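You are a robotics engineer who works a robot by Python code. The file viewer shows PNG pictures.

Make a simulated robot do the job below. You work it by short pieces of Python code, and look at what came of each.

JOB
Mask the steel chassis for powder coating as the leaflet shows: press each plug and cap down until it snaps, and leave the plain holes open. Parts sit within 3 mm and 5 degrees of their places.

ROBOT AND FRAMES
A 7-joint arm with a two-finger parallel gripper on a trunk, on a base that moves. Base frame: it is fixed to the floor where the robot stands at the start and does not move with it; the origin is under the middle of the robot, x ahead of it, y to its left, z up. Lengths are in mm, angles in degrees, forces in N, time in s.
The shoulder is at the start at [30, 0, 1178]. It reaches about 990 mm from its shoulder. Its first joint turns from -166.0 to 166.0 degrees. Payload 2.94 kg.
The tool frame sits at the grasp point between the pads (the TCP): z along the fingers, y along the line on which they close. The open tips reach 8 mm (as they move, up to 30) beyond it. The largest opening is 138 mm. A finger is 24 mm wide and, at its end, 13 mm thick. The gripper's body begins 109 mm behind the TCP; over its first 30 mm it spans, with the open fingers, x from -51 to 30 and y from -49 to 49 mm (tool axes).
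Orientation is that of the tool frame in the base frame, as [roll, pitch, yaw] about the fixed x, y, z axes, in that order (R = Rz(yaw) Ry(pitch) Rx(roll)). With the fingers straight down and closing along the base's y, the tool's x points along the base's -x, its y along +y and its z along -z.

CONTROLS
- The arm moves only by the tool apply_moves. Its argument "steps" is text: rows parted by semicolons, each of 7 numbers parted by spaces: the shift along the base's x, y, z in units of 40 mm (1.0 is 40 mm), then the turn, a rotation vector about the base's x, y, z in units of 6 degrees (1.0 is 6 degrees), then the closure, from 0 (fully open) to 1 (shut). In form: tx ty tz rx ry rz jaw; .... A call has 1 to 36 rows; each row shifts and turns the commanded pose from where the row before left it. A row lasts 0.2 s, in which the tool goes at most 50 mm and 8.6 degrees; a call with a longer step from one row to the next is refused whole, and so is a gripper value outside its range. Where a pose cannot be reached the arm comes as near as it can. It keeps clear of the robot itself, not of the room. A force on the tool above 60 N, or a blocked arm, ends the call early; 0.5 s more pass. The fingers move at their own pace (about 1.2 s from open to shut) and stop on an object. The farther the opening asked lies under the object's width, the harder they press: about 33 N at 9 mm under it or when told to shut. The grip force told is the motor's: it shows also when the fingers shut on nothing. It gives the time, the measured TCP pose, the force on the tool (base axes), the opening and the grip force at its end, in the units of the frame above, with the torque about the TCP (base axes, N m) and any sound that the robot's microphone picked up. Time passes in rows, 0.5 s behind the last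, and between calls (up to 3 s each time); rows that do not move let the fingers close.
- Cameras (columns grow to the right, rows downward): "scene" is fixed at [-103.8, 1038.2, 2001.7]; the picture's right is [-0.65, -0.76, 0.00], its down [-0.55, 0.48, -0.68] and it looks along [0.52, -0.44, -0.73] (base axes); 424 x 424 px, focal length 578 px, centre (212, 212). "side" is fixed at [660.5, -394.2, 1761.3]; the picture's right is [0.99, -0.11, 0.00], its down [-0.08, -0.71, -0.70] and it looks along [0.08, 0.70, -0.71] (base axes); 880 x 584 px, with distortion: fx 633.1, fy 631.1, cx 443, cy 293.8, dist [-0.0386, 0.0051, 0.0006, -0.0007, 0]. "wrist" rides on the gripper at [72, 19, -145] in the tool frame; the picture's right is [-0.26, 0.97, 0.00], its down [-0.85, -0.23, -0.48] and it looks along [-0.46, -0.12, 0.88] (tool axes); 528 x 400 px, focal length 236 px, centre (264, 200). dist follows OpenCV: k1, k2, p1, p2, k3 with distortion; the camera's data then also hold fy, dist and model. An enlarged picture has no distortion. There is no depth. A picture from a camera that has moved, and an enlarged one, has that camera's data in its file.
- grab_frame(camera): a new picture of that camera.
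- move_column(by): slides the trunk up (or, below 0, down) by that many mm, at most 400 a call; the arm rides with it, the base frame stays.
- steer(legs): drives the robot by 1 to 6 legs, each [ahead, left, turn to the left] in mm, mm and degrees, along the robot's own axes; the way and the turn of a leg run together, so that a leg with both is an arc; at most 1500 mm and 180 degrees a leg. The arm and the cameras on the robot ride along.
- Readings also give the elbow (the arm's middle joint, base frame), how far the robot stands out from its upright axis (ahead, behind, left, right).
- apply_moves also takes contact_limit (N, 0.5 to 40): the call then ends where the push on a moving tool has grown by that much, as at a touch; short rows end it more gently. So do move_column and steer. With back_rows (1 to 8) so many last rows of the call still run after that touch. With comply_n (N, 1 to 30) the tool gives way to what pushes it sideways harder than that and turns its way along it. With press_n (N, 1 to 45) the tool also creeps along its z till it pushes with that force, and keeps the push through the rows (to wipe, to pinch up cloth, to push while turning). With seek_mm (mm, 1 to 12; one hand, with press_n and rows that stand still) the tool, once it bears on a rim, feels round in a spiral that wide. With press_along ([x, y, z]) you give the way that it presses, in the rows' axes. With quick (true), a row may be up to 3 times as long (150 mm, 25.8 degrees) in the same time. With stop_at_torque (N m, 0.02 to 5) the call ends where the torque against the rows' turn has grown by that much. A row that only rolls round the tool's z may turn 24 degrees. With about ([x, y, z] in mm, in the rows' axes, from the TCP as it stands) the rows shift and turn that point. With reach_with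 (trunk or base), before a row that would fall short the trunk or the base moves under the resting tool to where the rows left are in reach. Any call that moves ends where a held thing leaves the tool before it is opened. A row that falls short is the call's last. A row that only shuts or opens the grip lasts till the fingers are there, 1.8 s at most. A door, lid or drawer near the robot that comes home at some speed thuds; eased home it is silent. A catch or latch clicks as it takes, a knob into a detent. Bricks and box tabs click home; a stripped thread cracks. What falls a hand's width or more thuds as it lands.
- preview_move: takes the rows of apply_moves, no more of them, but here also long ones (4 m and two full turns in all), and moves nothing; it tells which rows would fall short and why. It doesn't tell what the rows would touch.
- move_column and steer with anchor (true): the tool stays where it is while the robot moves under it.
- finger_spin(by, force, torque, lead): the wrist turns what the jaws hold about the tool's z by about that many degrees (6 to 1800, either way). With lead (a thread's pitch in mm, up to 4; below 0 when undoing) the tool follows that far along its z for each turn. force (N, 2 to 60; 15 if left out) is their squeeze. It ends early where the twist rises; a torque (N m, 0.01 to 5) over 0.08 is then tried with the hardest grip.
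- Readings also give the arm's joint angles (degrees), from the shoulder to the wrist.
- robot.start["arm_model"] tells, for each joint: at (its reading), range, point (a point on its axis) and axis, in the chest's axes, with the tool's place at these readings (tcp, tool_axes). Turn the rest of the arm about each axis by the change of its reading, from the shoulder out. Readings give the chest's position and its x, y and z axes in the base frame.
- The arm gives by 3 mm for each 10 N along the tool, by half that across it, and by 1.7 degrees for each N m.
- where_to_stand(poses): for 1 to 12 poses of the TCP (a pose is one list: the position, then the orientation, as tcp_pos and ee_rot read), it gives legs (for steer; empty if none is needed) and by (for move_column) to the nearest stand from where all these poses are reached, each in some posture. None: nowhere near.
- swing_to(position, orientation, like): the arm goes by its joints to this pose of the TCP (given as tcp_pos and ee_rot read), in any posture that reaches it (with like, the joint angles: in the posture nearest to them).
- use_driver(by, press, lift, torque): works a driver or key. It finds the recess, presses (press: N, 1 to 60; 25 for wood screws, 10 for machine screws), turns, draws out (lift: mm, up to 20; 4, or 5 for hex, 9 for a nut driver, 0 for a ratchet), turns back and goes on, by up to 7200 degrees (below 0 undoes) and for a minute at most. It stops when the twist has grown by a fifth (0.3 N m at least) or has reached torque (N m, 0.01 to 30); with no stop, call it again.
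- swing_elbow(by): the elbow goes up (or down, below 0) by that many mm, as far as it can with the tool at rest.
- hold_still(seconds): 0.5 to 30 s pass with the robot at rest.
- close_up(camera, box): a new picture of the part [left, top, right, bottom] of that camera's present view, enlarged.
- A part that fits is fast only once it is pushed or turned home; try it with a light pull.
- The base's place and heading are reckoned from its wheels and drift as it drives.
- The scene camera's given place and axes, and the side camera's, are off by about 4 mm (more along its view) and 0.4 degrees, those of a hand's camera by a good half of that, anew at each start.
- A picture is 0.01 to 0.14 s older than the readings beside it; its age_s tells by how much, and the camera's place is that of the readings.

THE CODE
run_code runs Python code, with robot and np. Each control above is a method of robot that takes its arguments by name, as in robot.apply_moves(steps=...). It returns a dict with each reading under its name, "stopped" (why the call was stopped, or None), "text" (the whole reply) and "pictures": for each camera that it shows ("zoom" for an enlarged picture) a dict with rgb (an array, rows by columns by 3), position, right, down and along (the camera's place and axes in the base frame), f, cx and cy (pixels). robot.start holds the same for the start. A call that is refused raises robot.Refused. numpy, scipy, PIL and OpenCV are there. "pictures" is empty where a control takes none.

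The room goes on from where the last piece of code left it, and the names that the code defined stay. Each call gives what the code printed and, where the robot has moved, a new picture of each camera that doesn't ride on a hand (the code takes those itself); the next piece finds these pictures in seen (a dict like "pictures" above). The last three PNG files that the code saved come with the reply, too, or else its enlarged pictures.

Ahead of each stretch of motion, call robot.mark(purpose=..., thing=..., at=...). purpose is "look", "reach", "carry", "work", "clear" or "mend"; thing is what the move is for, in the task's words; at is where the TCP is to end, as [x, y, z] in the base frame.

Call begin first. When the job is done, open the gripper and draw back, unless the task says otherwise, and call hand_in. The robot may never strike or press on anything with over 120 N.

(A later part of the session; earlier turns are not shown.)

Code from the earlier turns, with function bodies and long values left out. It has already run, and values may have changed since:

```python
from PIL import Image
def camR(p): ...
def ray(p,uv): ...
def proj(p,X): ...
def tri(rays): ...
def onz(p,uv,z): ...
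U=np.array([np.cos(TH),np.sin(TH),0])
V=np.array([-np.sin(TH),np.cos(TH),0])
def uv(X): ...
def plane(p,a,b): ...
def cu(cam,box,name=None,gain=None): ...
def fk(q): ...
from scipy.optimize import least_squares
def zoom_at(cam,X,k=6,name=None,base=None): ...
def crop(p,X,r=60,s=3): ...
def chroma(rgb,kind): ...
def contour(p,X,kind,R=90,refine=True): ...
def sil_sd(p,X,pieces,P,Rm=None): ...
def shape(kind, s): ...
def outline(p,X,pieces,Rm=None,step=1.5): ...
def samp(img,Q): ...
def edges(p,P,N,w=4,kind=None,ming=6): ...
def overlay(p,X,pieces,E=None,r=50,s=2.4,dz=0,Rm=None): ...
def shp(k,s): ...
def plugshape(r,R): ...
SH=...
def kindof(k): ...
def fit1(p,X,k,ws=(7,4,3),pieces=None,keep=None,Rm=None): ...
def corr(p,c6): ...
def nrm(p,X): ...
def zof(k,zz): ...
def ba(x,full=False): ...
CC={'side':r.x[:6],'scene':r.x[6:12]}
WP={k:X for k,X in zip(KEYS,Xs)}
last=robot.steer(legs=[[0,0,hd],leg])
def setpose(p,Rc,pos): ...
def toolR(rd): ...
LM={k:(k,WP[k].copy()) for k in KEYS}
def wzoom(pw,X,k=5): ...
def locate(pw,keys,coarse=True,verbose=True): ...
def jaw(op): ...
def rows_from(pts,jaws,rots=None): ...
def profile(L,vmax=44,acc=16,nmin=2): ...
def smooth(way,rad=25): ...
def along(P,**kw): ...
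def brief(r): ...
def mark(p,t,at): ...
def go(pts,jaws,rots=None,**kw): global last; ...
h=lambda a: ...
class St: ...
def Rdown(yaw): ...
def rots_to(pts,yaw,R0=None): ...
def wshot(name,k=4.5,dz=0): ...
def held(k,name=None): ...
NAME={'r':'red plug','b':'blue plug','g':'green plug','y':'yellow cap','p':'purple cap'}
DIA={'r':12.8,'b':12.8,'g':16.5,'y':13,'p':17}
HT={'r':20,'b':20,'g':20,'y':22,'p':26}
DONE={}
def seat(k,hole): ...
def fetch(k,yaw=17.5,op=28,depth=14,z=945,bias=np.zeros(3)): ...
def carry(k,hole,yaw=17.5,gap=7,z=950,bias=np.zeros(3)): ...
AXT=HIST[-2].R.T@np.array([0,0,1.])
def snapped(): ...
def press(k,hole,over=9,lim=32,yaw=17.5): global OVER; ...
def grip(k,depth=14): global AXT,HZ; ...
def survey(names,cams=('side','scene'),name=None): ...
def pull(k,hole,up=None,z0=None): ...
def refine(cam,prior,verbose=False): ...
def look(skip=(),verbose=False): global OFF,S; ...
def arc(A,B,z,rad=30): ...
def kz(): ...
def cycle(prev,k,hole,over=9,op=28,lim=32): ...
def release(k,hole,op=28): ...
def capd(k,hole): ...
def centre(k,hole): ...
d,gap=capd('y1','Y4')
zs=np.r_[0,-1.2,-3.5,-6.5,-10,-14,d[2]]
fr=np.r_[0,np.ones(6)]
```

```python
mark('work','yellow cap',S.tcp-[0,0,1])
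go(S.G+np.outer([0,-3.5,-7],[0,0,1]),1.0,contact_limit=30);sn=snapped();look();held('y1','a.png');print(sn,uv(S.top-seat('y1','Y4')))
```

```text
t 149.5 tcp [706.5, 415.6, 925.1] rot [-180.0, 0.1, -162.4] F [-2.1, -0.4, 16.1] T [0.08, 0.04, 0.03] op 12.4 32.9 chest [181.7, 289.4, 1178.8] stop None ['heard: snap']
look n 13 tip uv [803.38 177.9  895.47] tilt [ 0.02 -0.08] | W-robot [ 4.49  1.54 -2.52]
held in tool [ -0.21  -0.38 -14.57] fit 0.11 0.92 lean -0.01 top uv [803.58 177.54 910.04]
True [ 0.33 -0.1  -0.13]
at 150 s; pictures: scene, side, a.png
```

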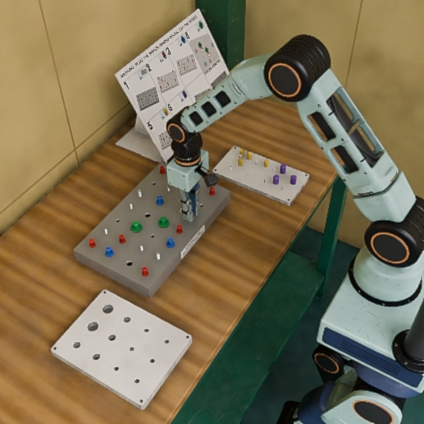

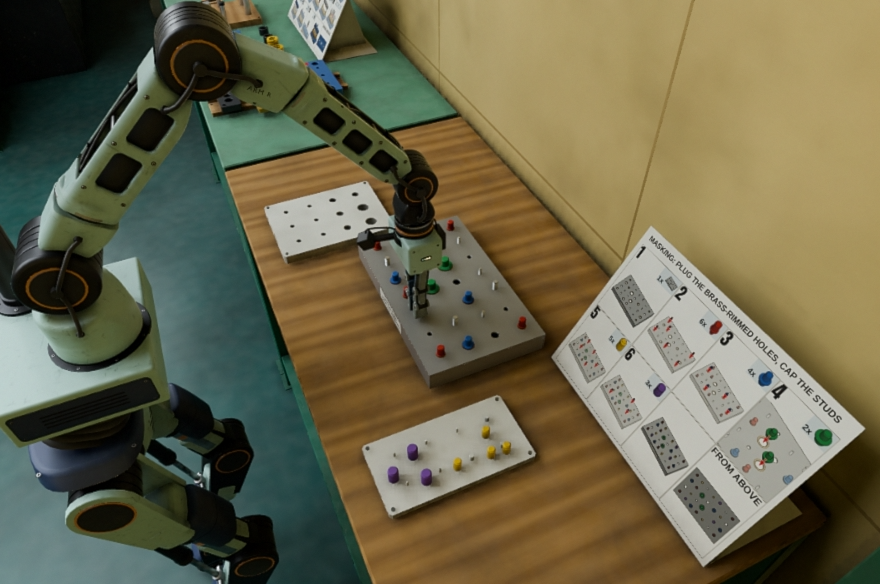

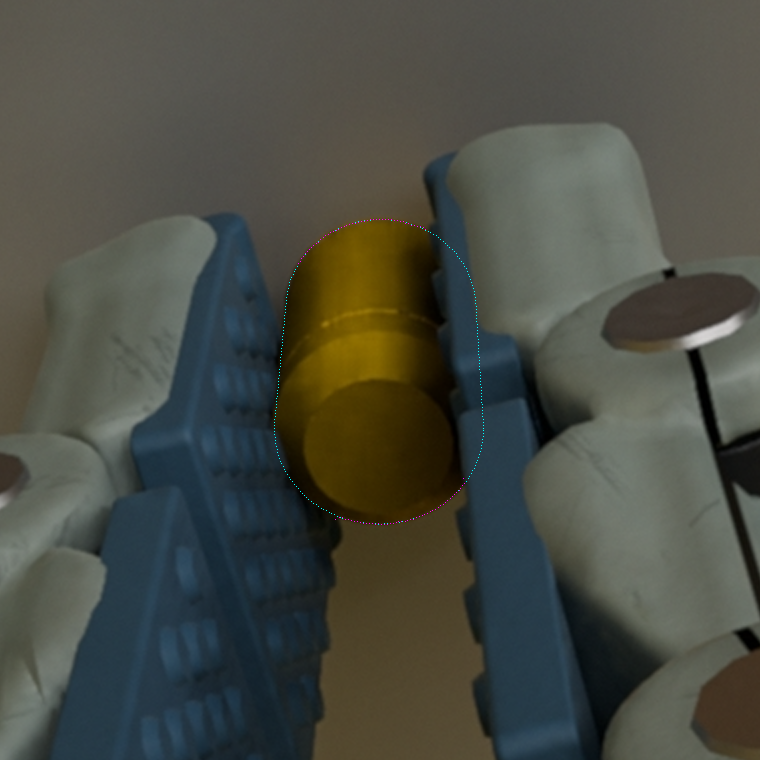

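```python
def pull(k,hole,up=None,z0=None,want=2.0):
    if z0 is None: z0=S.G[2]
    first=up is None
    if first: up=(last['ft_force'][2]+want)/(kz()*1.04)
    go(S.G+np.outer([0,up*.6,up] if up>4 else [0,up],[0,0,1]),1.0);ok='heard' not in last['text']
    look();held(k);e=S.top-seat(k,hole);rise=S.G[2]-z0
    if last['ft_force'][2]>-1.0 and rise<.4 and ok and first: return pull(k,hole,(last['ft_force'][2]+want+.3)/kz(),z0)
    print('PULL',last['ft_force'][2],'rise',round(rise,2),'seat err',uv(e))
    return rise<.4 and ok
def capon(k,hole,N=16):
    d,gap=capd(k,hole);print('d',uv(d),'gap',gap);assert np.linalg.norm(d[:2])<4 and gap>3
    d[:2]*=.8
    n=int(np.ceil((-d[2]-gap-2)/4.5))
    zs=np.r_[0,-gap*.3,-gap+1.5,np.linspace(-gap-2,d[2],n+1)];fr=np.r_[0,.75,np.ones(n+2)]
    mark('work',NAME[k[0]],S.tcp+d)
    go(S.G+np.c_[fr*d[0],fr*d[1],zs],1.0,contact_limit=10);sn=snapped();look();held(k,'a.png');e=S.top-seat(k,hole);print('on',uv(e))
    assert last['stopped'] is None and e[2]<5
    dz=e[2]+(N-last['ft_force'][2])/kz()
    go(S.G+np.outer(np.linspace(0,-dz,int(np.ceil(dz/4.8))+1),[0,0,1]),1.0,contact_limit=32);sn|=snapped();look();held(k,'a.png');e=S.top-seat(k,hole)
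    print('SNAP' if sn else 'NO SNAP',uv(e));return sn and abs(e[2])<.9
assert pull('y1','Y4')
def capcycle(prev,k,hole,depth=15,op=28,N=16,rop=28):
    release(*prev,op=rop);fetch(k,op=op,depth=depth,bias=np.array([0,0,-.3 if depth>12 else .5]));grip(k,depth);carry(k,hole,gap=6)
    assert S.q>.5 and len(S.obs)>=3 and abs(S.lean)<2.5
    assert capon(k,hole,N)
    assert pull(k,hole)
capcycle(('y1','Y4'),'y2','Y5')
```

```text
t 150.1 tcp [706.6, 415.6, 925.1] rot [-179.9, 0.1, -162.3] F [-0.1, 0.3, -3.2] T [-0.05, -0.03, 0.03] op 12.4 32.9 chest [182.5, 292.3, 1177.0] stop None []
look n 13 tip uv [803.4  177.88 895.47] tilt [ 0.01 -0.14] | W-robot [ 4.44  1.6  -2.51]
held in tool [ -0.2   -0.37 -14.57] fit 0.1 0.92 lean 0.03 top uv [803.59 177.54 910.04]
PULL -3.2 rise 0.01 seat err [ 0.34 -0.09 -0.12]
t 150.9 tcp [705.5, 415.7, 926.1] rot [-179.9, 0.1, -162.3] F [0.4, 0.2, -0.9] T [0.01, 0.02, 0.01] op 27.8 0.2 chest [182.2, 292.2, 1177.4] stop None ['mean force: [0.3, -0.39, -0.94]']
look n 14 tip uv [803.33 177.83 896.64] tilt [-0.   -0.15] | W-robot [ 4.65  1.76 -2.34]
t 154.2 tcp [741.8, 104.9, 897.4] rot [-179.9, 0.1, -162.3] F [0.4, 0.2, 0.5] T [-0.02, 0.0, 0.01] op 27.8 0.1 chest [182.2, 292.2, 1177.4] stop None []
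look n 6 tip uv [ 740.51 -129.97  868.14] tilt [ 0.04 -0.16] | W-robot [ 4.49 -0.47 -3.3 ]
fetch err [ 0.86 -0.52 -0.74]
t 155.0 tcp [741.3, 106.0, 896.9] rot [-179.9, 0.1, -162.3] F [-0.4, -0.2, 0.0] T [0.03, 0.01, 0.0] op 12.5 33.0 chest [182.2, 292.2, 1177.4] stop None []
look n 5 tip uv [ 739.99 -129.1   867.41] tilt [ 0.   -0.19] | W-robot [ 4.29  1.14 -1.76]
held in tool [  0.16  -0.35 -14.97] fit 0.22 0.93 lean -0.24 top uv [ 739.84 -129.4   882.38]
t 158.3 tcp [823.9, 395.6, 946.1] rot [179.6, 0.0, -162.3] F [-1.0, 0.3, -0.1] T [-0.01, 0.0, 0.0] op 12.5 33.5 chest [182.2, 292.2, 1177.4] stop None []
refine {'R5': 0.34, 'B3': 0.82, 'B4': 0.82, 'G1': 0.64, 'G2': 0.72, 'Y1': 0.87, 'Y3': 0.79, 'Y5': 0.45, 'P2': 0.75, 'P3': 0.78}
look n 10 tip uv [910.29 122.14 916.99] tilt [0.05 0.34] | W-robot [ 6.2   1.66 -1.45]
held in tool [  0.17  -0.39 -14.97] fit 0.27 0.91 lean -0.34 top uv [910.1  121.67 931.96]
carry err [-1.25  1.29 -0.2 ] joints [8.2, 52.0, -0.7, 69.7, 1.0, 58.3, -9.5]
d [  1.26  -1.37 -21.8 ] gap 5.797413757156619
t 160.0 tcp [827.9, 395.6, 926.6] rot [179.6, 0.0, -162.4] F [-0.7, 0.1, 3.0] T [-0.01, 0.01, -0.01] op 12.5 32.2 chest [182.0, 292.1, 1177.4] stop None []
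look n 8 tip uv [911.84 121.19 896.71] tilt [0.04 0.33] | W-robot [ 5.57  1.63 -2.76]
held in tool [  0.17  -0.36 -14.97] fit 0.22 0.93 lean -0.24 top uv [911.65 120.74 911.68]
on [0.27 0.24 1.51]
t 160.8 tcp [826.7, 395.1, 924.7] rot [179.8, 0.4, -162.4] F [-1.7, -0.5, 16.0] T [-0.07, 0.12, 0.01] op 12.5 33.1 chest [181.2, 289.9, 1178.3] stop None ['heard: snap']
look n 8 tip uv [911.78 120.75 895.42] tilt [0.28 0.28] | W-robot [ 4.85  2.82 -1.65]
held in tool [  0.19  -0.37 -14.97] fit 0.2 0.92 lean -0.12 top uv [911.51 120.31 910.39]
SNAP [ 0.13 -0.2   0.23]
t 161.5 tcp [826.8, 395.1, 924.8] rot [179.6, 0.0, -162.5] F [0.6, -0.8, -1.4] T [0.03, -0.07, -0.02] op 12.5 32.9 chest [184.0, 292.1, 1176.7] stop None []
look n 8 tip uv [911.78 120.84 895.6 ] tilt [0.06 0.38] | W-robot [ 5.88  1.88 -3.25]
held in tool [  0.21  -0.4  -14.97] fit 0.23 0.92 lean -0.24 top uv [911.56 120.35 910.57]
PULL -1.4 rise 0.17 seat err [ 0.18 -0.16  0.4 ]
at 162 s; pictures: scene, side, a.png
```

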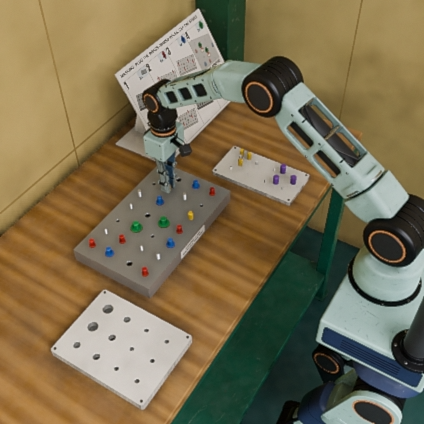

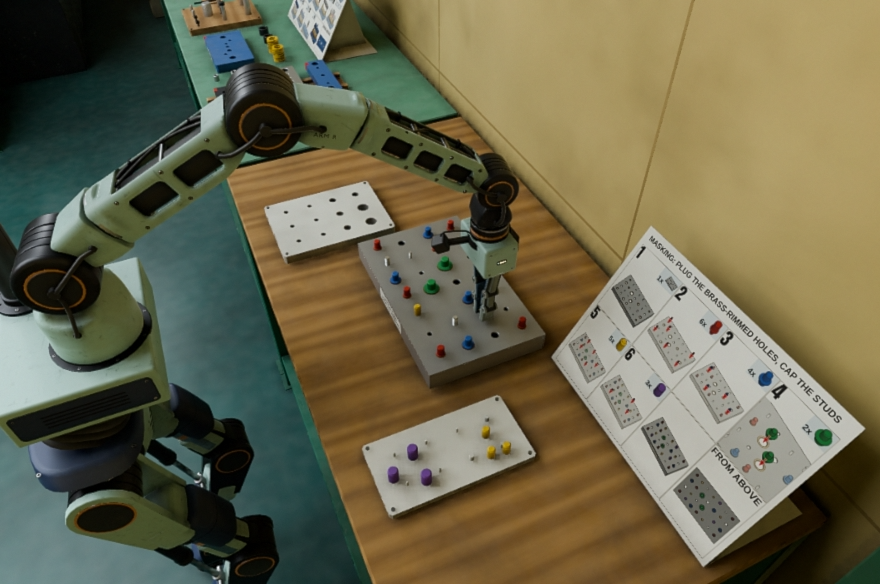

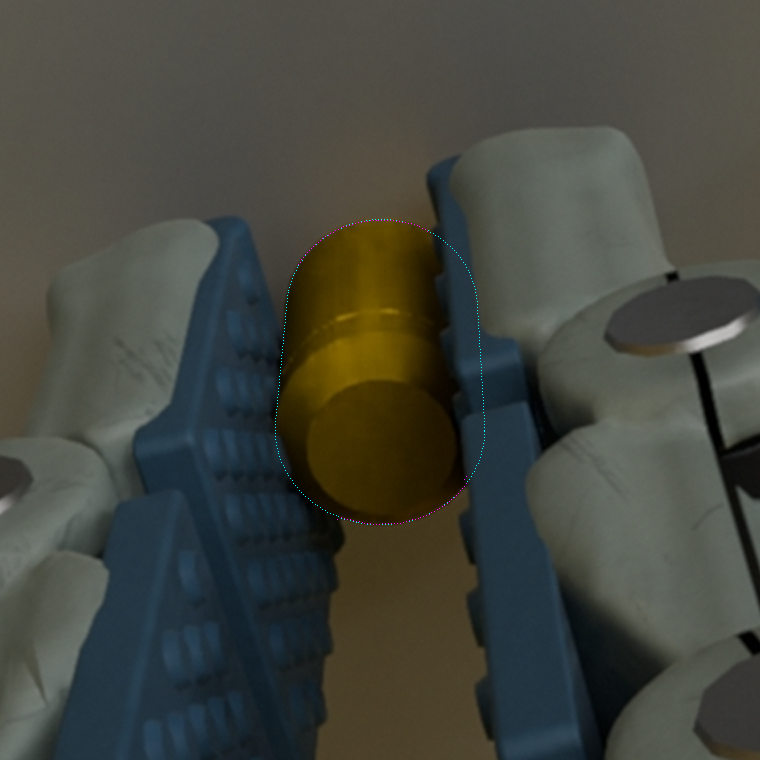

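```python
release('y2','Y5',op=24);fetch('y3',op=24,depth=11,bias=.7*V+[0,0,.5]);zw=wshot('b.png',2.5);grip('y3',11);carry('y3','Y3',gap=6)
assert S.q>.5 and len(S.obs)>=3 and abs(S.lean)<2.5
assert capon('y3','Y3')
assert pull('y3','Y3')
survey(['y4','y5','Y4','Y5'])
```

```text
t 162.5 tcp [826.2, 393.7, 926.8] rot [179.6, 0.0, -162.5] F [0.0, -0.2, -0.5] T [-0.03, 0.0, 0.0] op 23.6 0.1 chest [183.8, 292.1, 1177.0] stop None ['mean force: [0.28, -0.05, -1.13]']
look n 9 tip uv [911.86 120.88 896.71] tilt [-0.02  0.44] | W-robot [ 5.28  1.89 -2.33]
t 165.4 tcp [793.7, 157.2, 904.0] rot [-179.8, 0.2, -162.3] F [-0.5, 0.0, 0.6] T [0.02, -0.01, 0.01] op 23.6 0.0 chest [183.7, 292.0, 1177.0] stop None []
look n 2 tip uv [807.24 -96.2  873.51] tilt [ 0.1  -0.38] | W-robot [ 4.55  0.79 -2.78]
fetch err [ 0.38 -0.28  0.63]
t 166.2 tcp [793.3, 157.3, 901.5] rot [-179.7, 0.2, -162.4] F [0.8, -0.5, 0.9] T [-0.01, 0.0, 0.01] op 12.8 33.0 chest [183.7, 292.1, 1177.0] stop None []
look n 2 tip uv [806.96 -95.58 871.25] tilt [ 0.19 -0.22] | W-robot [ 5.62 -0.43 -1.46]
held in tool [  0.21  -0.22 -11.13] fit 0.35 0.73 lean -0.52 top uv [806.71 -95.75 882.38]
t 169.7 tcp [838.3, 510.3, 951.1] rot [-179.7, 0.0, -162.9] F [0.0, 0.3, 0.3] T [0.0, 0.0, 0.0] op 12.8 32.8 chest [183.8, 292.1, 1177.0] stop None []
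refine {'R2': 0.86, 'R3': 0.71, 'R6': 0.87, 'B1': 0.71, 'B3': 0.91, 'B4': 0.95, 'G1': 0.99, 'G2': 0.77, 'Y1': 0.78, 'Y3': 0.4, 'Y5': 0.87, 'P2': 0.61, 'P3': 0.66}
look n 13 tip uv [959.57 227.21 921.06] tilt [-0.03 -0.18] | W-robot [ 4.01  2.31 -2.28]
held in tool [  0.16  -0.06 -11.13] fit 0.37 0.74 lean -0.59 top uv [959.42 227.19 932.18]
carry err [-0.09  0.24  0.02] joints [-1.7, 59.5, -0.6, 54.2, 0.3, 66.3, 1.3]
d [  0.11  -0.45 -22.02] gap 6.016796911610982
t 171.3 tcp [839.4, 509.0, 929.9] rot [-179.7, 0.0, -162.9] F [-1.6, -0.4, 4.7] T [-0.01, -0.01, -0.01] op 12.8 33.0 chest [182.4, 290.2, 1178.1] stop None []
look n 11 tip uv [959.35 227.05 900.89] tilt [ 0.1  -0.23] | W-robot [ 4.77  2.5  -3.11]
held in tool [  0.15  -0.05 -11.13] fit 0.32 0.76 lean -0.48 top uv [959.18 227.05 912.02]
on [-0.27  0.3   1.85]
t 172.0 tcp [838.9, 508.8, 928.4] rot [-179.5, 0.5, -162.9] F [-0.9, -1.2, 17.3] T [-0.11, 0.05, 0.0] op 12.8 32.9 chest [181.2, 289.6, 1179.8] stop None ['heard: snap']
look n 11 tip uv [959.5  226.86 899.69] tilt [ 0.35 -0.33] | W-robot [ 5.42  3.31 -1.96]
held in tool [  0.19  -0.2  -11.13] fit 0.3 0.93 lean -0.37 top uv [959.23 226.72 910.82]
SNAP [-0.22 -0.03  0.65]
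t 172.7 tcp [839.1, 508.8, 928.4] rot [-179.9, 0.2, -162.9] F [1.4, -0.3, -2.9] T [0.01, -0.09, 0.04] op 12.5 32.0 chest [182.9, 292.1, 1177.4] stop None []
look n 11 tip uv [959.55 226.91 899.67] tilt [ 0.09 -0.19] | W-robot [ 4.44  2.11 -2.69]
held in tool [  0.21  -0.24 -11.13] fit 0.42 0.95 lean -0.5 top uv [959.33 226.7  910.8 ]
PULL -2.9 rise -0.02 seat err [-0.13 -0.05  0.63]
y4 y4 side dxy [0.04 0.13] or dz 0.23 q 0.97 | scene dxy [0.13 0.1 ] or dz -0.03 q 0.98 3D [0.07 0.13 0.02]
y5 y5 side dxy [0.02 0.04] or dz 0.08 q 1.00 | scene dxy [ 0.24 -0.18] or dz 0.23 q 0.80 3D [ 0.06 -0.    0.15]
Y4 y1 side dxy [0.14 0.36] or dz 0.40 q 0.98 | scene dxy [ 0.15 -0.46] or dz 0.50 q 0.93 3D [-0.07 -0.09  0.49]
Y5 y2 side dxy [0.16 0.4 ] or dz 0.45 q 0.96 | scene dxy [ 0.21 -0.5 ] or dz 0.51 q 0.93 3D [-0.11 -0.06  0.54]
at 173 s; pictures: scene, side, b.png, a.png
```

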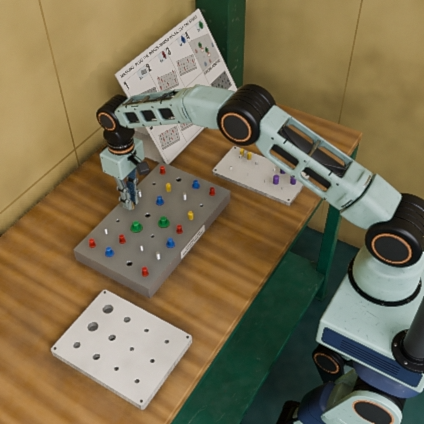

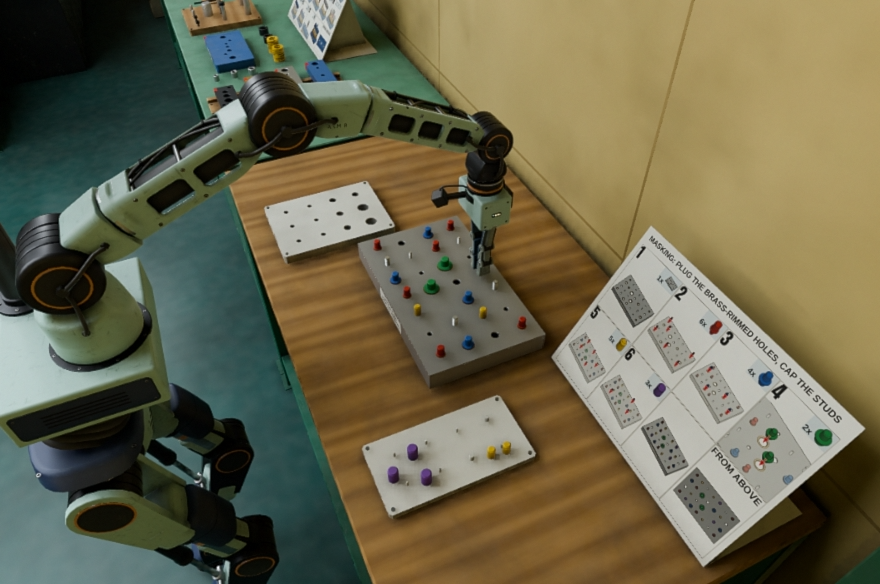

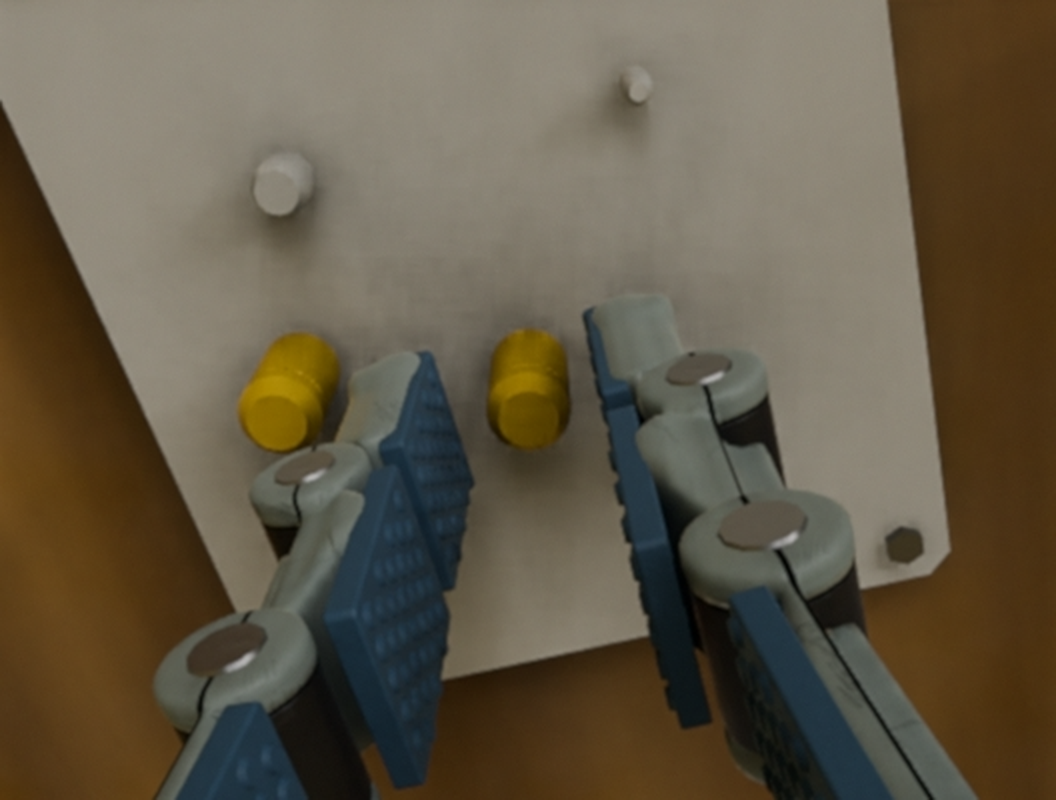

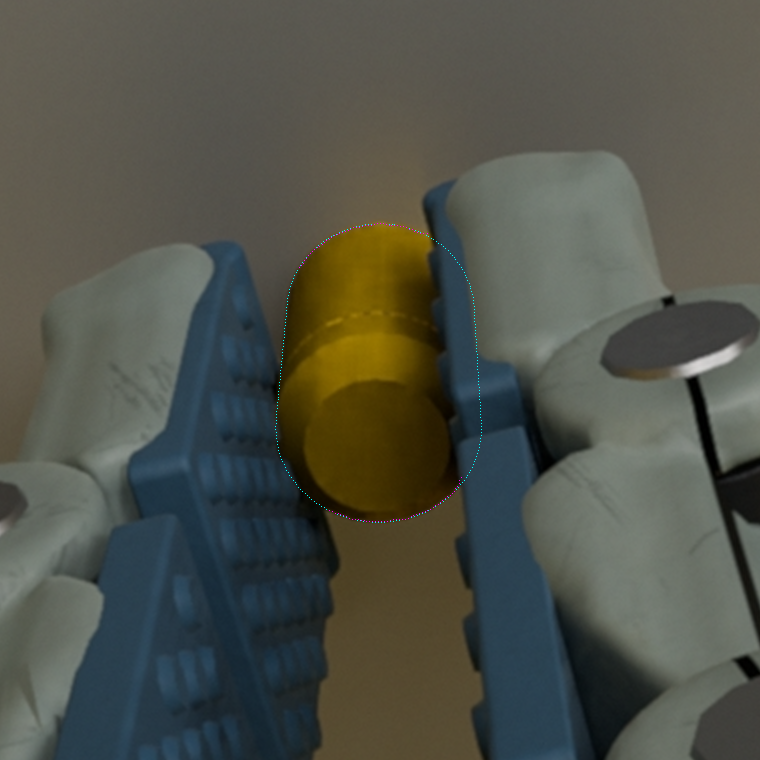

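```python
def release(k,hole,op=28):
    mark('clear',NAME[k[0]],S.tcp)
    go(np.array([S.G,S.G]),jaw(op))
    LM[hole]=(k,seat(k,hole)+[0,0,.8]);DONE[hole]=k
    assert last['opening']>DIA[k[0]]+6
    look()
for n in ('Y4','Y5'): LM[n]=(DONE[n],seat(DONE[n],n)+[0,0,.8])
release('y3','Y3',op=27);fetch('y5',op=27,depth=11,bias=np.array([0,0,.5]));zw=wshot('b.png',2.5);grip('y5',11);carry('y5','Y1',gap=6)
assert S.q>.5 and len(S.obs)>=3 and abs(S.lean)<2.5
assert capon('y5','Y1')
assert pull('y5','Y1')
```

```text
t 173.5 tcp [838.7, 511.1, 932.0] rot [-179.9, 0.3, -162.9] F [-0.5, 0.3, -0.1] T [-0.01, -0.03, -0.02] op 26.8 0.1 chest [182.5, 292.0, 1177.7] stop None ['mean force: [0.35, -0.03, -1.06]']
look n 12 tip uv [959.07 227.89 902.02] tilt [ 0.09 -0.2 ] | W-robot [ 4.94  3.03 -2.87]
t 177.0 tcp [822.2, 123.4, 901.8] rot [-179.9, -0.1, -162.3] F [-0.8, -0.5, 0.3] T [-0.01, -0.03, 0.01] op 26.8 0.0 chest [182.5, 292.0, 1177.7] stop None []
look n 2 tip uv [ 823.56 -136.4   872.87] tilt [-0.24 -0.14] | W-robot [ 5.47  1.42 -3.1 ]
fetch err [ 0.05 -0.86 -0.01]
t 177.7 tcp [821.4, 125.7, 900.1] rot [-179.9, -0.1, -162.3] F [0.0, -1.0, 0.1] T [-0.03, 0.0, 0.01] op 12.9 32.7 chest [182.5, 292.0, 1177.7] stop None []
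look n 1 tip uv [ 823.76 -134.88  872.45] tilt [-0.2  -0.08] | W-robot [ 5.57  0.3  -2.95]
held in tool [-0.09 -0.46 -9.93] fit 0.17 0.98 lean 0.03 top uv [ 823.88 -135.33  882.38]
t 181.5 tcp [810.9, 608.4, 949.2] rot [179.6, -0.1, -162.5] F [-0.3, 0.2, 0.4] T [0.0, 0.01, 0.04] op 12.9 33.0 chest [182.6, 292.0, 1177.7] stop None []
refine {'R2': 0.69, 'R3': 0.34, 'R6': 0.86, 'B1': 1.0, 'B3': 0.95, 'G1': 1.0, 'G2': 0.64, 'Y1': 0.27, 'Y2': 0.55, 'Y3': 0.85, 'Y5': 0.82, 'P2': 0.7}
look n 11 tip uv [961.48 330.79 920.52] tilt [-0.26  0.43] | W-robot [ 4.82  2.59 -2.75]
held in tool [-0.08 -0.47 -9.93] fit 0.15 0.97 lean -0.06 top uv [961.6  330.24 930.44]
carry err [-0.53  0.28 -1.72] joints [-9.8, 62.2, 0.3, 48.7, 0.1, 69.1, 9.5]
d [  0.52  -0.38 -20.28] gap 4.2769862004105335
t 183.3 tcp [809.7, 608.9, 930.6] rot [-179.9, 0.2, -162.4] F [1.6, -0.3, -0.1] T [0.0, -0.03, 0.0] op 12.9 32.3 chest [182.7, 292.0, 1177.7] stop None []
look n 8 tip uv [962.19 330.58 901.29] tilt [ 0.19 -0.06] | W-robot [ 4.88  3.19 -2.42]
held in tool [-0.08 -0.45 -9.93] fit 0.18 0.97 lean 0.0 top uv [962.24 330.14 911.21]
on [0.14 0.09 1.05]
t 184.2 tcp [811.8, 609.0, 928.5] rot [-179.9, 0.6, -162.3] F [0.7, 0.2, 16.3] T [-0.05, 0.05, -0.01] op 12.9 33.1 chest [180.7, 289.8, 1177.7] stop None ['heard: snap']
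look n 7 tip uv [962.71 330.4  898.91] tilt [ 0.51 -0.08] | W-robot [ 5.8   1.6  -2.08]
held in tool [-0.07 -0.52 -9.92] fit 0.44 0.97 lean 0.51 top uv [962.69 329.88 908.84]
SNAP [ 0.59 -0.17 -1.33]
Traceback (most recent call last):
  File "code51", line 11, in <module>
    assert capon('y5','Y1')
           ~~~~~^^^^^^^^^^^
AssertionError
at 184 s; pictures: scene, side, b.png, a.png
```

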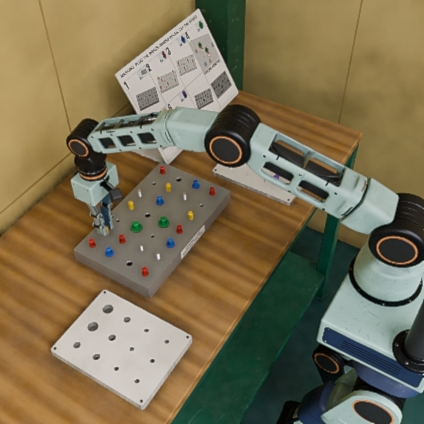

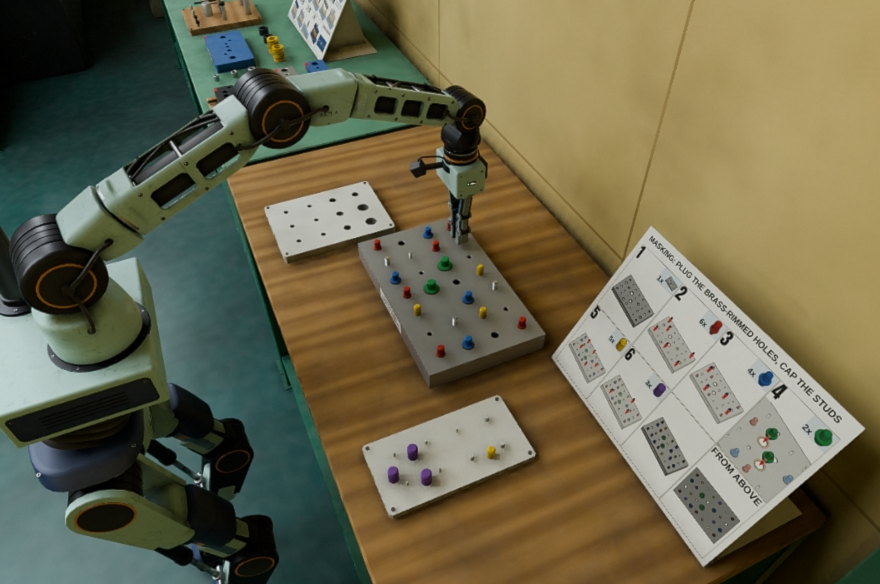

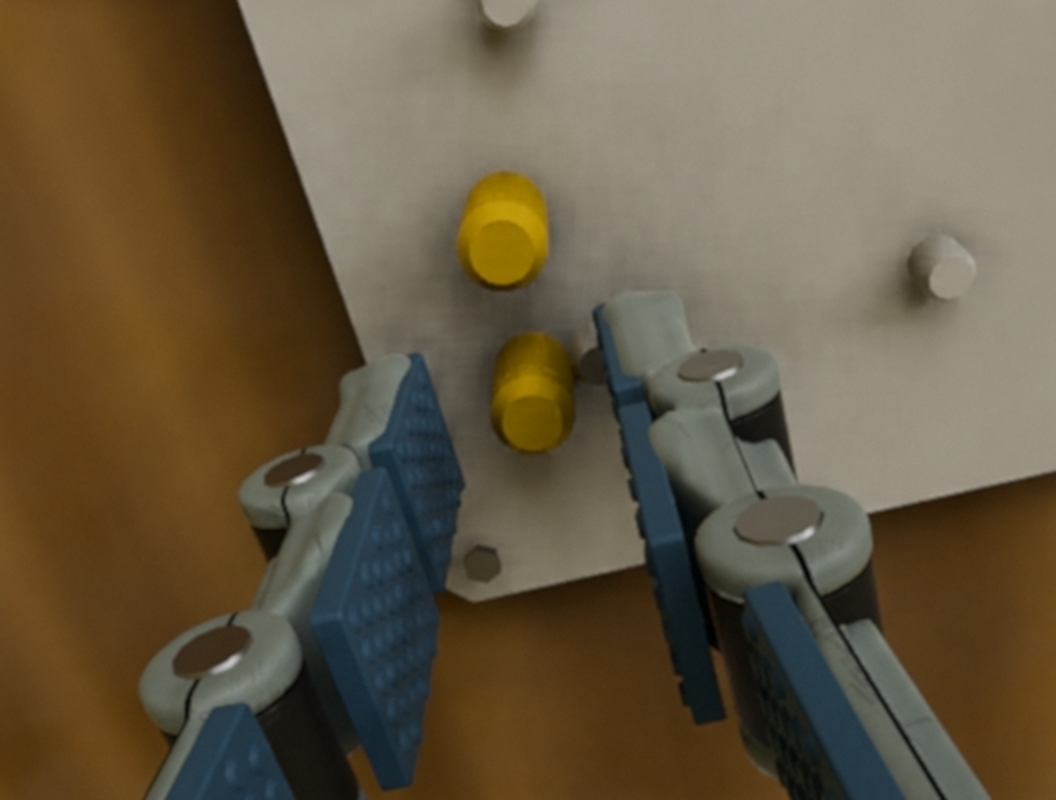

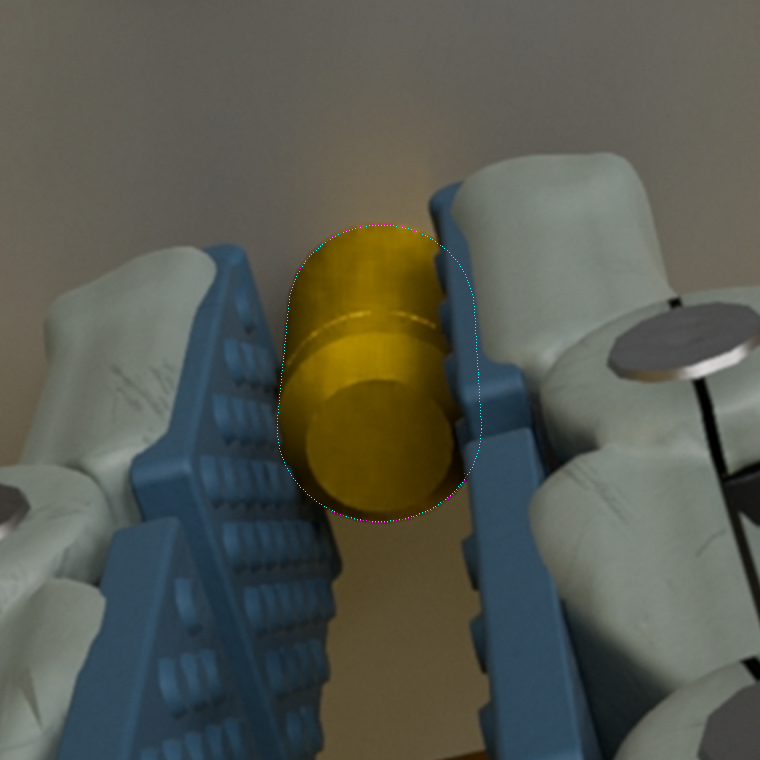

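```python
def kindof(k): return 'ring' if k[0] in 'RBG' else (None if k[0] in 'YPQ' else k[0])
pegs={'Q1':(767.5,-123.5),'Q2':(822.2,-124),'Q3':(822.6,-68.7)};ims=[];sol=[]
ps=lambda s:[[(s[0]-s[2],s[1]),(s[0],s[1]-s[3]),(s[0],0)]]
for n,(a_,b_) in pegs.items():
    X=a_*U+b_*V+[0,0,860.4];z=corr(zoom_at('side',X),CC['side']);x=np.r_[X[:2],4.3,8,1.2,2]
    for w in (4,3,2.5):
        E=edges(z,*outline(z,np.r_[x[:2],860.4],ps(x[2:])),w,None,3)
        x=least_squares(lambda x:np.r_[sil_sd(z,np.r_[x[:2],860.4],ps(x[2:]),E),(x[3]-8)*10,(x[5]-2)],x,loss='cauchy',f_scale=.6).x
    print(n,uv(np.r_[x[:2],860.4]),x[2:]);sol.append(x);ims.append(overlay(z,np.r_[x[:2],860.4],ps(x[2:]),E,40,4,4))
Image.fromarray(np.hstack(ims)).save('c.png')
s_=np.median([x[2:] for x in sol],0);SH['Q']=[[(r_,z_-s_[1]) for r_,z_ in ps(s_)[0]]]
for n,x in zip(pegs,sol): LM[n]=(n,np.r_[x[:2],860.4+s_[1]])
assert pull('y5','Y1')
release('y5','Y1');fetch('y4',depth=15);look(verbose=True)
survey(['Y1','Y3'],name='b.png')
```

```text
Q1 [ 767.21 -124.07  860.4 ] [4.22 8.   7.27 0.74]
Q2 [ 822.46 -124.39  860.4 ] [4.26 8.01 0.44 1.46]
Q3 [822.8  -69.18 860.4 ] [4.27 8.02 0.48 1.62]
t 184.8 tcp [812.0, 609.1, 928.5] rot [179.9, 0.2, -162.4] F [1.9, 1.3, -1.8] T [0.05, -0.11, 0.02] op 12.9 32.9 chest [183.3, 291.1, 1176.7] stop None []
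look n 7 tip uv [962.74 330.41 898.98] tilt [0.11 0.09] | W-robot [ 4.66  3.7  -2.38]
held in tool [-0.1  -0.53 -9.93] fit 0.33 0.98 lean 0.4 top uv [962.82 329.86 908.9 ]
PULL -1.8 rise 0.07 seat err [ 0.72 -0.19 -1.26]
t 185.6 tcp [809.3, 607.8, 929.4] rot [179.9, 0.1, -162.4] F [-0.2, -0.5, -0.2] T [-0.01, -0.02, 0.01] op 28.1 0.0 chest [182.9, 290.8, 1177.1] stop None ['mean force: [0.63, 0.86, -0.47]']
look n 8 tip uv [961.68 329.77 900.15] tilt [0.09 0.16] | W-robot [ 4.82  4.01 -2.44]
t 189.5 tcp [796.2, 119.5, 898.2] rot [179.9, -0.2, -162.3] F [0.7, 0.7, 0.4] T [-0.03, 0.02, -0.02] op 28.1 0.1 chest [183.0, 290.9, 1177.1] stop None []
look n 3 tip uv [ 798.16 -132.95  869.09] tilt [-0.24 -0.  ] | W-robot [ 4.41  0.22 -2.2 ]
fetch err [ 0.8  -0.11  0.22]
refine {'y4': 0.86, 'Q1': 0.36, 'Q2': 0.57, 'Q3': 0.81}
look n 4 tip uv [ 798.11 -132.97  869.13] tilt [-0.23  0.02] | W-robot [ 4.36  0.2  -2.16]
Y1 y5 side dxy [-0.04 -0.03] or dz -0.04 q 0.98 | scene dxy [ 0.03 -0.05] or dz 0.06 q 0.92 3D [-0.02 -0.03  0.02]
Y3 y3 scene dxy [-0.12 -0.22] or dz 0.08 q 0.98 3D
at 190 s; pictures: scene, side, c.png, b.png
```

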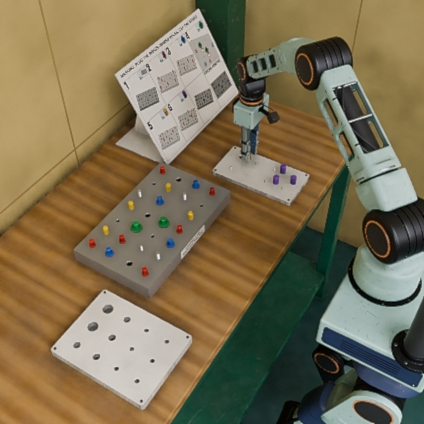

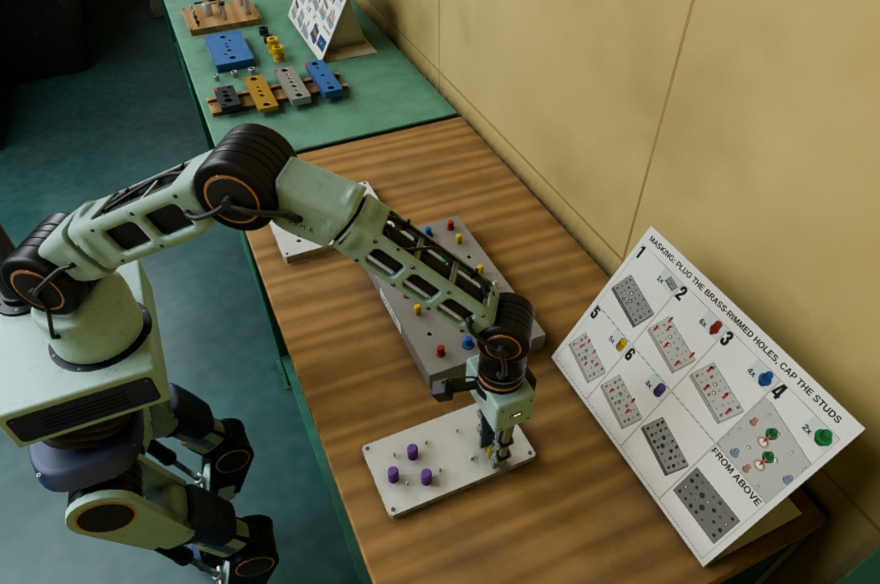

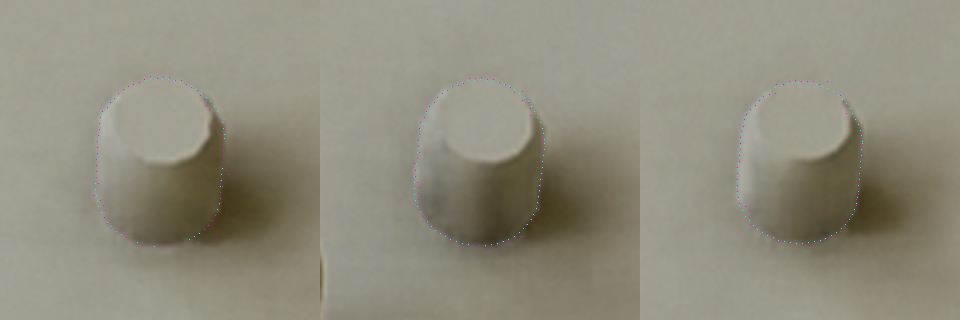

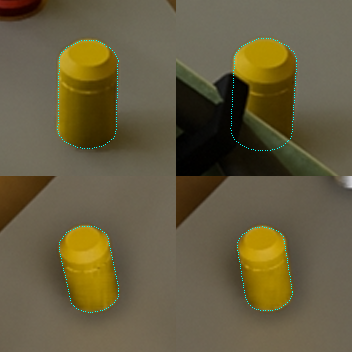

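```python
grip('y4',15);carry('y4','Y2',gap=6.5)
assert S.q>.5 and len(S.obs)>=3 and abs(S.lean)<2.5
ok=capon('y4','Y2')
assert snapped() and abs((S.top-seat('y4','Y2'))[2])<1.6
assert pull('y4','Y2')
```

```text
t 190.6 tcp [798.0, 121.0, 896.5] rot [-180.0, -0.1, -162.3] F [0.3, 0.0, 0.2] T [0.0, -0.03, 0.02] op 12.4 32.5 chest [182.9, 290.9, 1177.1] stop None []
look n 2 tip uv [ 798.16 -132.91  867.93] tilt [-0.22 -0.17] | W-robot [ 5.47  1.23 -1.17]
held in tool [  0.33  -0.5  -14.44] fit 0.24 0.93 lean -0.1 top uv [ 797.87 -133.36  882.38]
t 194.5 tcp [704.6, 574.5, 947.1] rot [179.6, 0.1, -162.3] F [-0.2, -0.2, -0.9] T [-0.01, -0.01, -0.01] op 12.4 33.2 chest [182.9, 290.9, 1177.1] stop None []
refine {'R1': 0.75, 'R2': 0.32, 'R3': 0.3, 'R4': 0.67, 'R6': 0.98, 'B1': 0.9, 'B2': 0.85, 'B3': 0.96, 'B4': 0.86, 'G2': 0.79, 'Y1': 0.86, 'Y2': 0.32, 'Y4': 0.94, 'Y5': 0.96, 'P1': 0.54, 'P2': 0.64, 'P3': 0.67}
look n 16 tip uv [850.54 330.71 917.54] tilt [-0.01  0.47] | W-robot [ 4.44  3.18 -2.25]
held in tool [  0.34  -0.5  -14.45] fit 0.26 0.93 lean -0.22 top uv [850.2  330.1  931.98]
carry err [-1.43  1.03 -0.69] joints [-10.8, 43.5, 1.4, 86.1, -0.7, 50.3, 11.8]
d [  1.35  -1.16 -21.81] gap 5.816344985753631
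t 196.2 tcp [707.3, 574.4, 925.9] rot [179.6, 0.1, -162.3] F [-0.3, -0.9, 2.0] T [0.04, 0.0, 0.01] op 12.4 32.8 chest [183.1, 290.6, 1177.1] stop None []
look n 14 tip uv [852.09 329.34 896.18] tilt [-0.05  0.47] | W-robot [ 4.39  3.54 -2.07]
held in tool [  0.33  -0.5  -14.45] fit 0.22 0.97 lean -0.08 top uv [851.77 328.73 910.62]
on [ 0.13 -0.46  0.46]
t 196.8 tcp [706.6, 575.2, 925.6] rot [179.6, 0.2, -162.3] F [-1.6, -0.3, 15.1] T [-0.12, 0.1, 0.09] op 12.4 32.6 chest [181.6, 290.8, 1177.3] stop None ['heard: snap']
look n 14 tip uv [852.53 329.24 894.96] tilt [0.12 0.42] | W-robot [ 3.25  2.93 -2.1 ]
held in tool [  0.35  -0.51 -14.45] fit 0.26 0.92 lean 0.26 top uv [852.15 328.63 909.4 ]
SNAP [ 0.51 -0.55 -0.76]
t 197.4 tcp [706.6, 575.2, 925.5] rot [179.6, 0.2, -162.2] F [0.9, 1.7, -2.5] T [-0.01, -0.04, 0.0] op 12.4 32.6 chest [183.8, 289.7, 1177.1] stop None []
look n 14 tip uv [852.54 329.21 894.9 ] tilt [0.12 0.41] | W-robot [ 3.21  2.84 -2.18]
held in tool [  0.34  -0.47 -14.45] fit 0.22 0.93 lean 0.27 top uv [852.18 328.64 909.34]
PULL -2.5 rise -0.06 seat err [ 0.54 -0.55 -0.83]
at 197 s; pictures: scene, side, a.png
```

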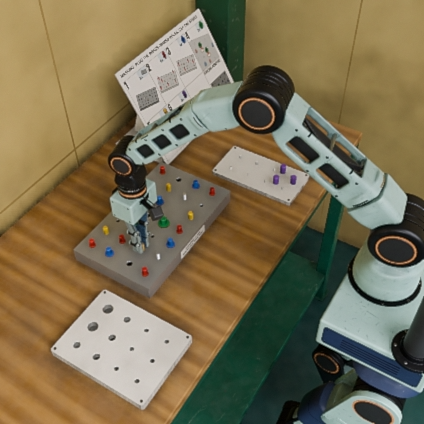

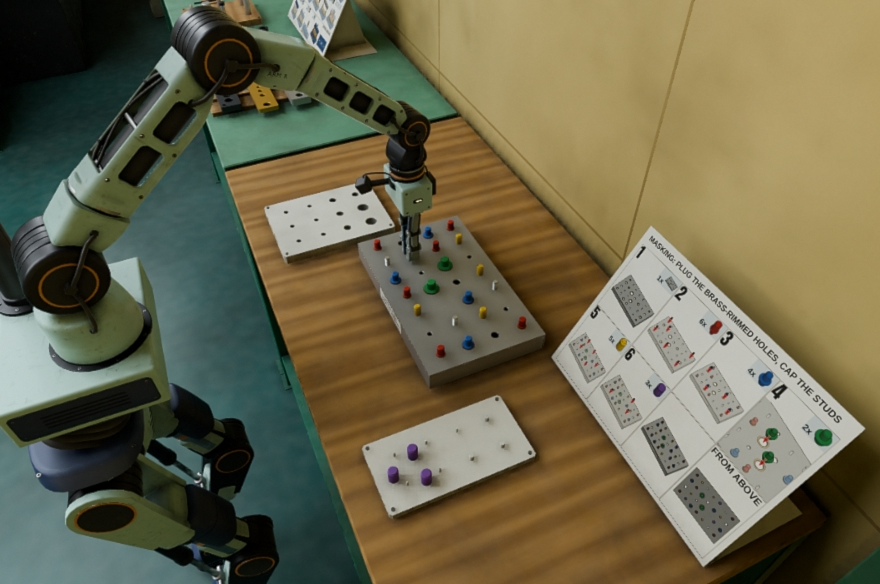

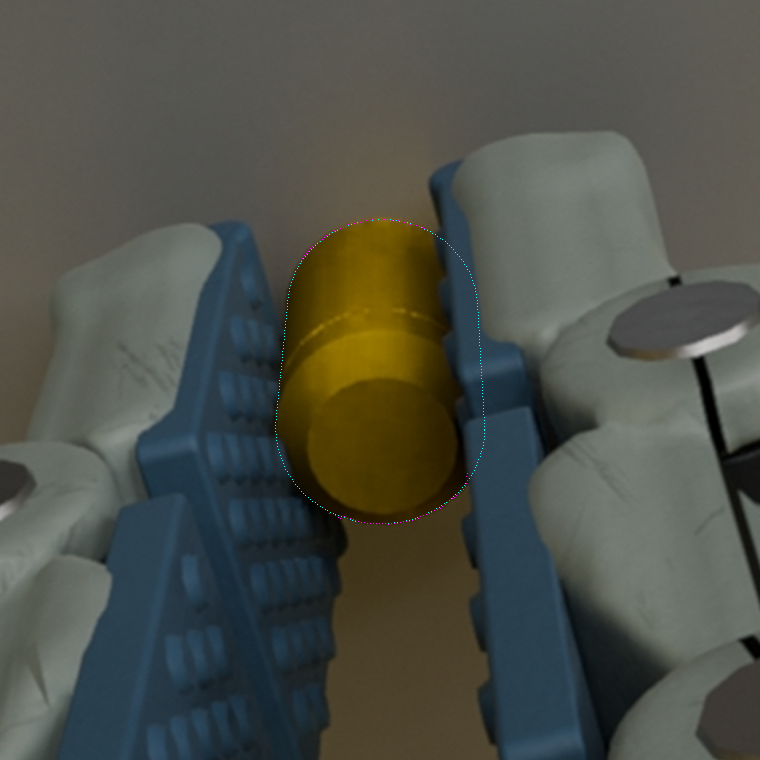

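```python
def pcycle(prev,k,hole,rop):
    release(*prev,op=rop);fetch(k,op=31,depth=14.5,bias=np.array([0,0,.3]));grip(k,14.5);carry(k,hole,gap=6.5,z=952,bias=.8*U-.6*V)
    assert S.q>.5 and len(S.obs)>=3 and abs(S.lean)<2.5
    capon(k,hole,20)
    assert snapped() and abs((S.top-seat(k,hole))[2])<1.8
    assert pull(k,hole,want=2.5)
pcycle(('y4','Y2'),'p1','P1',31)
```

```text
t 198.2 tcp [705.8, 572.9, 924.7] rot [179.6, 0.2, -162.2] F [-0.3, -0.4, 0.6] T [0.03, 0.01, 0.0] op 30.4 0.1 chest [183.3, 289.5, 1177.4] stop None ['mean force: [0.67, 0.53, -0.62]']
look n 15 tip uv [851.29 329.19 896.2 ] tilt [0.09 0.4 ] | W-robot [ 4.62  3.8  -2.12]
t 202.0 tcp [673.8, 134.0, 903.8] rot [-179.8, -0.1, -162.7] F [-0.4, -1.0, 0.0] T [0.0, 0.0, -0.03] op 30.4 0.0 chest [183.4, 289.4, 1177.4] stop None []
look n 7 tip uv [685.26 -81.56 874.02] tilt [-0.19 -0.1 ] | W-robot [ 4.82  0.11 -3.65]
fetch err [ 1.34 -0.5   0.65]
t 203.0 tcp [671.6, 134.6, 900.9] rot [-179.9, -0.1, -162.9] F [0.0, -0.1, 0.5] T [0.02, -0.01, 0.01] op 16.8 32.4 chest [183.3, 289.5, 1177.4] stop None []
look n 6 tip uv [684.19 -80.89 871.92] tilt [-0.19 -0.06] | W-robot [ 4.59  0.05 -2.45]
held in tool [  0.81  -0.35 -14.45] fit 0.46 0.87 lean -0.49 top uv [683.42 -81.21 886.38]
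t 206.4 tcp [659.4, 559.5, 955.8] rot [-179.8, 0.3, -162.4] F [0.5, -0.3, -0.1] T [-0.01, 0.0, 0.0] op 16.8 32.8 chest [183.4, 289.5, 1177.4] stop None []
refine {'R1': 0.65, 'R3': 0.72, 'R4': 0.68, 'R5': 0.84, 'R6': 0.91, 'B1': 0.42, 'B2': 0.87, 'B3': 0.98, 'B4': 0.97, 'G1': 0.5, 'G2': 0.71, 'Y1': 0.93, 'Y2': 0.44, 'Y4': 0.97, 'Y5': 0.96, 'P1': 0.3, 'P3': 0.62}
look n 16 tip uv [802.28 330.14 926.05] tilt [ 0.09 -0.15] | W-robot [ 4.14  2.92 -2.06]
held in tool [  0.89  -0.33 -14.46] fit 0.66 0.57 lean -0.71 top uv [801.36 329.85 940.51]
carry err [ 0.03  0.03 -0.16] joints [-11.5, 36.6, 2.1, 97.6, -2.1, 45.7, 14.2]
d [ -0.06  -0.04 -26.34] gap 6.339457564272607
t 208.1 tcp [658.4, 559.3, 930.9] rot [-179.8, 0.3, -162.4] F [-0.4, 0.3, 3.6] T [0.0, 0.0, 0.03] op 16.8 32.5 chest [182.5, 290.3, 1178.9] stop None []
look n 13 tip uv [802.39 329.98 901.17] tilt [ 0.15 -0.16] | W-robot [ 4.17  3.01 -1.85]
held in tool [  0.85  -0.37 -14.46] fit 0.51 0.8 lean -0.54 top uv [801.5  329.66 915.63]
on [ 0.07 -0.11  1.46]
t 208.8 tcp [658.1, 559.3, 929.4] rot [-179.8, 0.4, -162.3] F [-1.3, -3.6, 23.6] T [-0.08, 0.11, -0.03] op 16.8 32.9 chest [181.2, 289.1, 1178.6] stop None ['heard: snap']
look n 12 tip uv [802.34 329.53 899.84] tilt [ 0.4  -0.12] | W-robot [ 3.87  2.15 -2.84]
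held in tool [  0.83  -0.34 -14.46] fit 0.16 1.0 lean -0.0 top uv [801.41 329.23 914.3 ]
SNAP [-0.02 -0.55  0.13]
t 209.4 tcp [658.1, 559.3, 929.4] rot [-179.8, 0.2, -162.3] F [-0.1, -1.6, -5.2] T [0.05, -0.11, -0.01] op 16.8 32.6 chest [183.0, 291.4, 1176.8] stop None []
look n 12 tip uv [802.37 329.56 900.04] tilt [ 0.18 -0.14] | W-robot [ 4.39  2.94 -2.67]
held in tool [  0.83  -0.34 -14.46] fit 0.16 0.99 lean 0.01 top uv [801.49 329.26 914.5 ]
PULL -5.2 rise 0.2 seat err [ 0.06 -0.51  0.33]
at 209 s; pictures: scene, side, a.png
```

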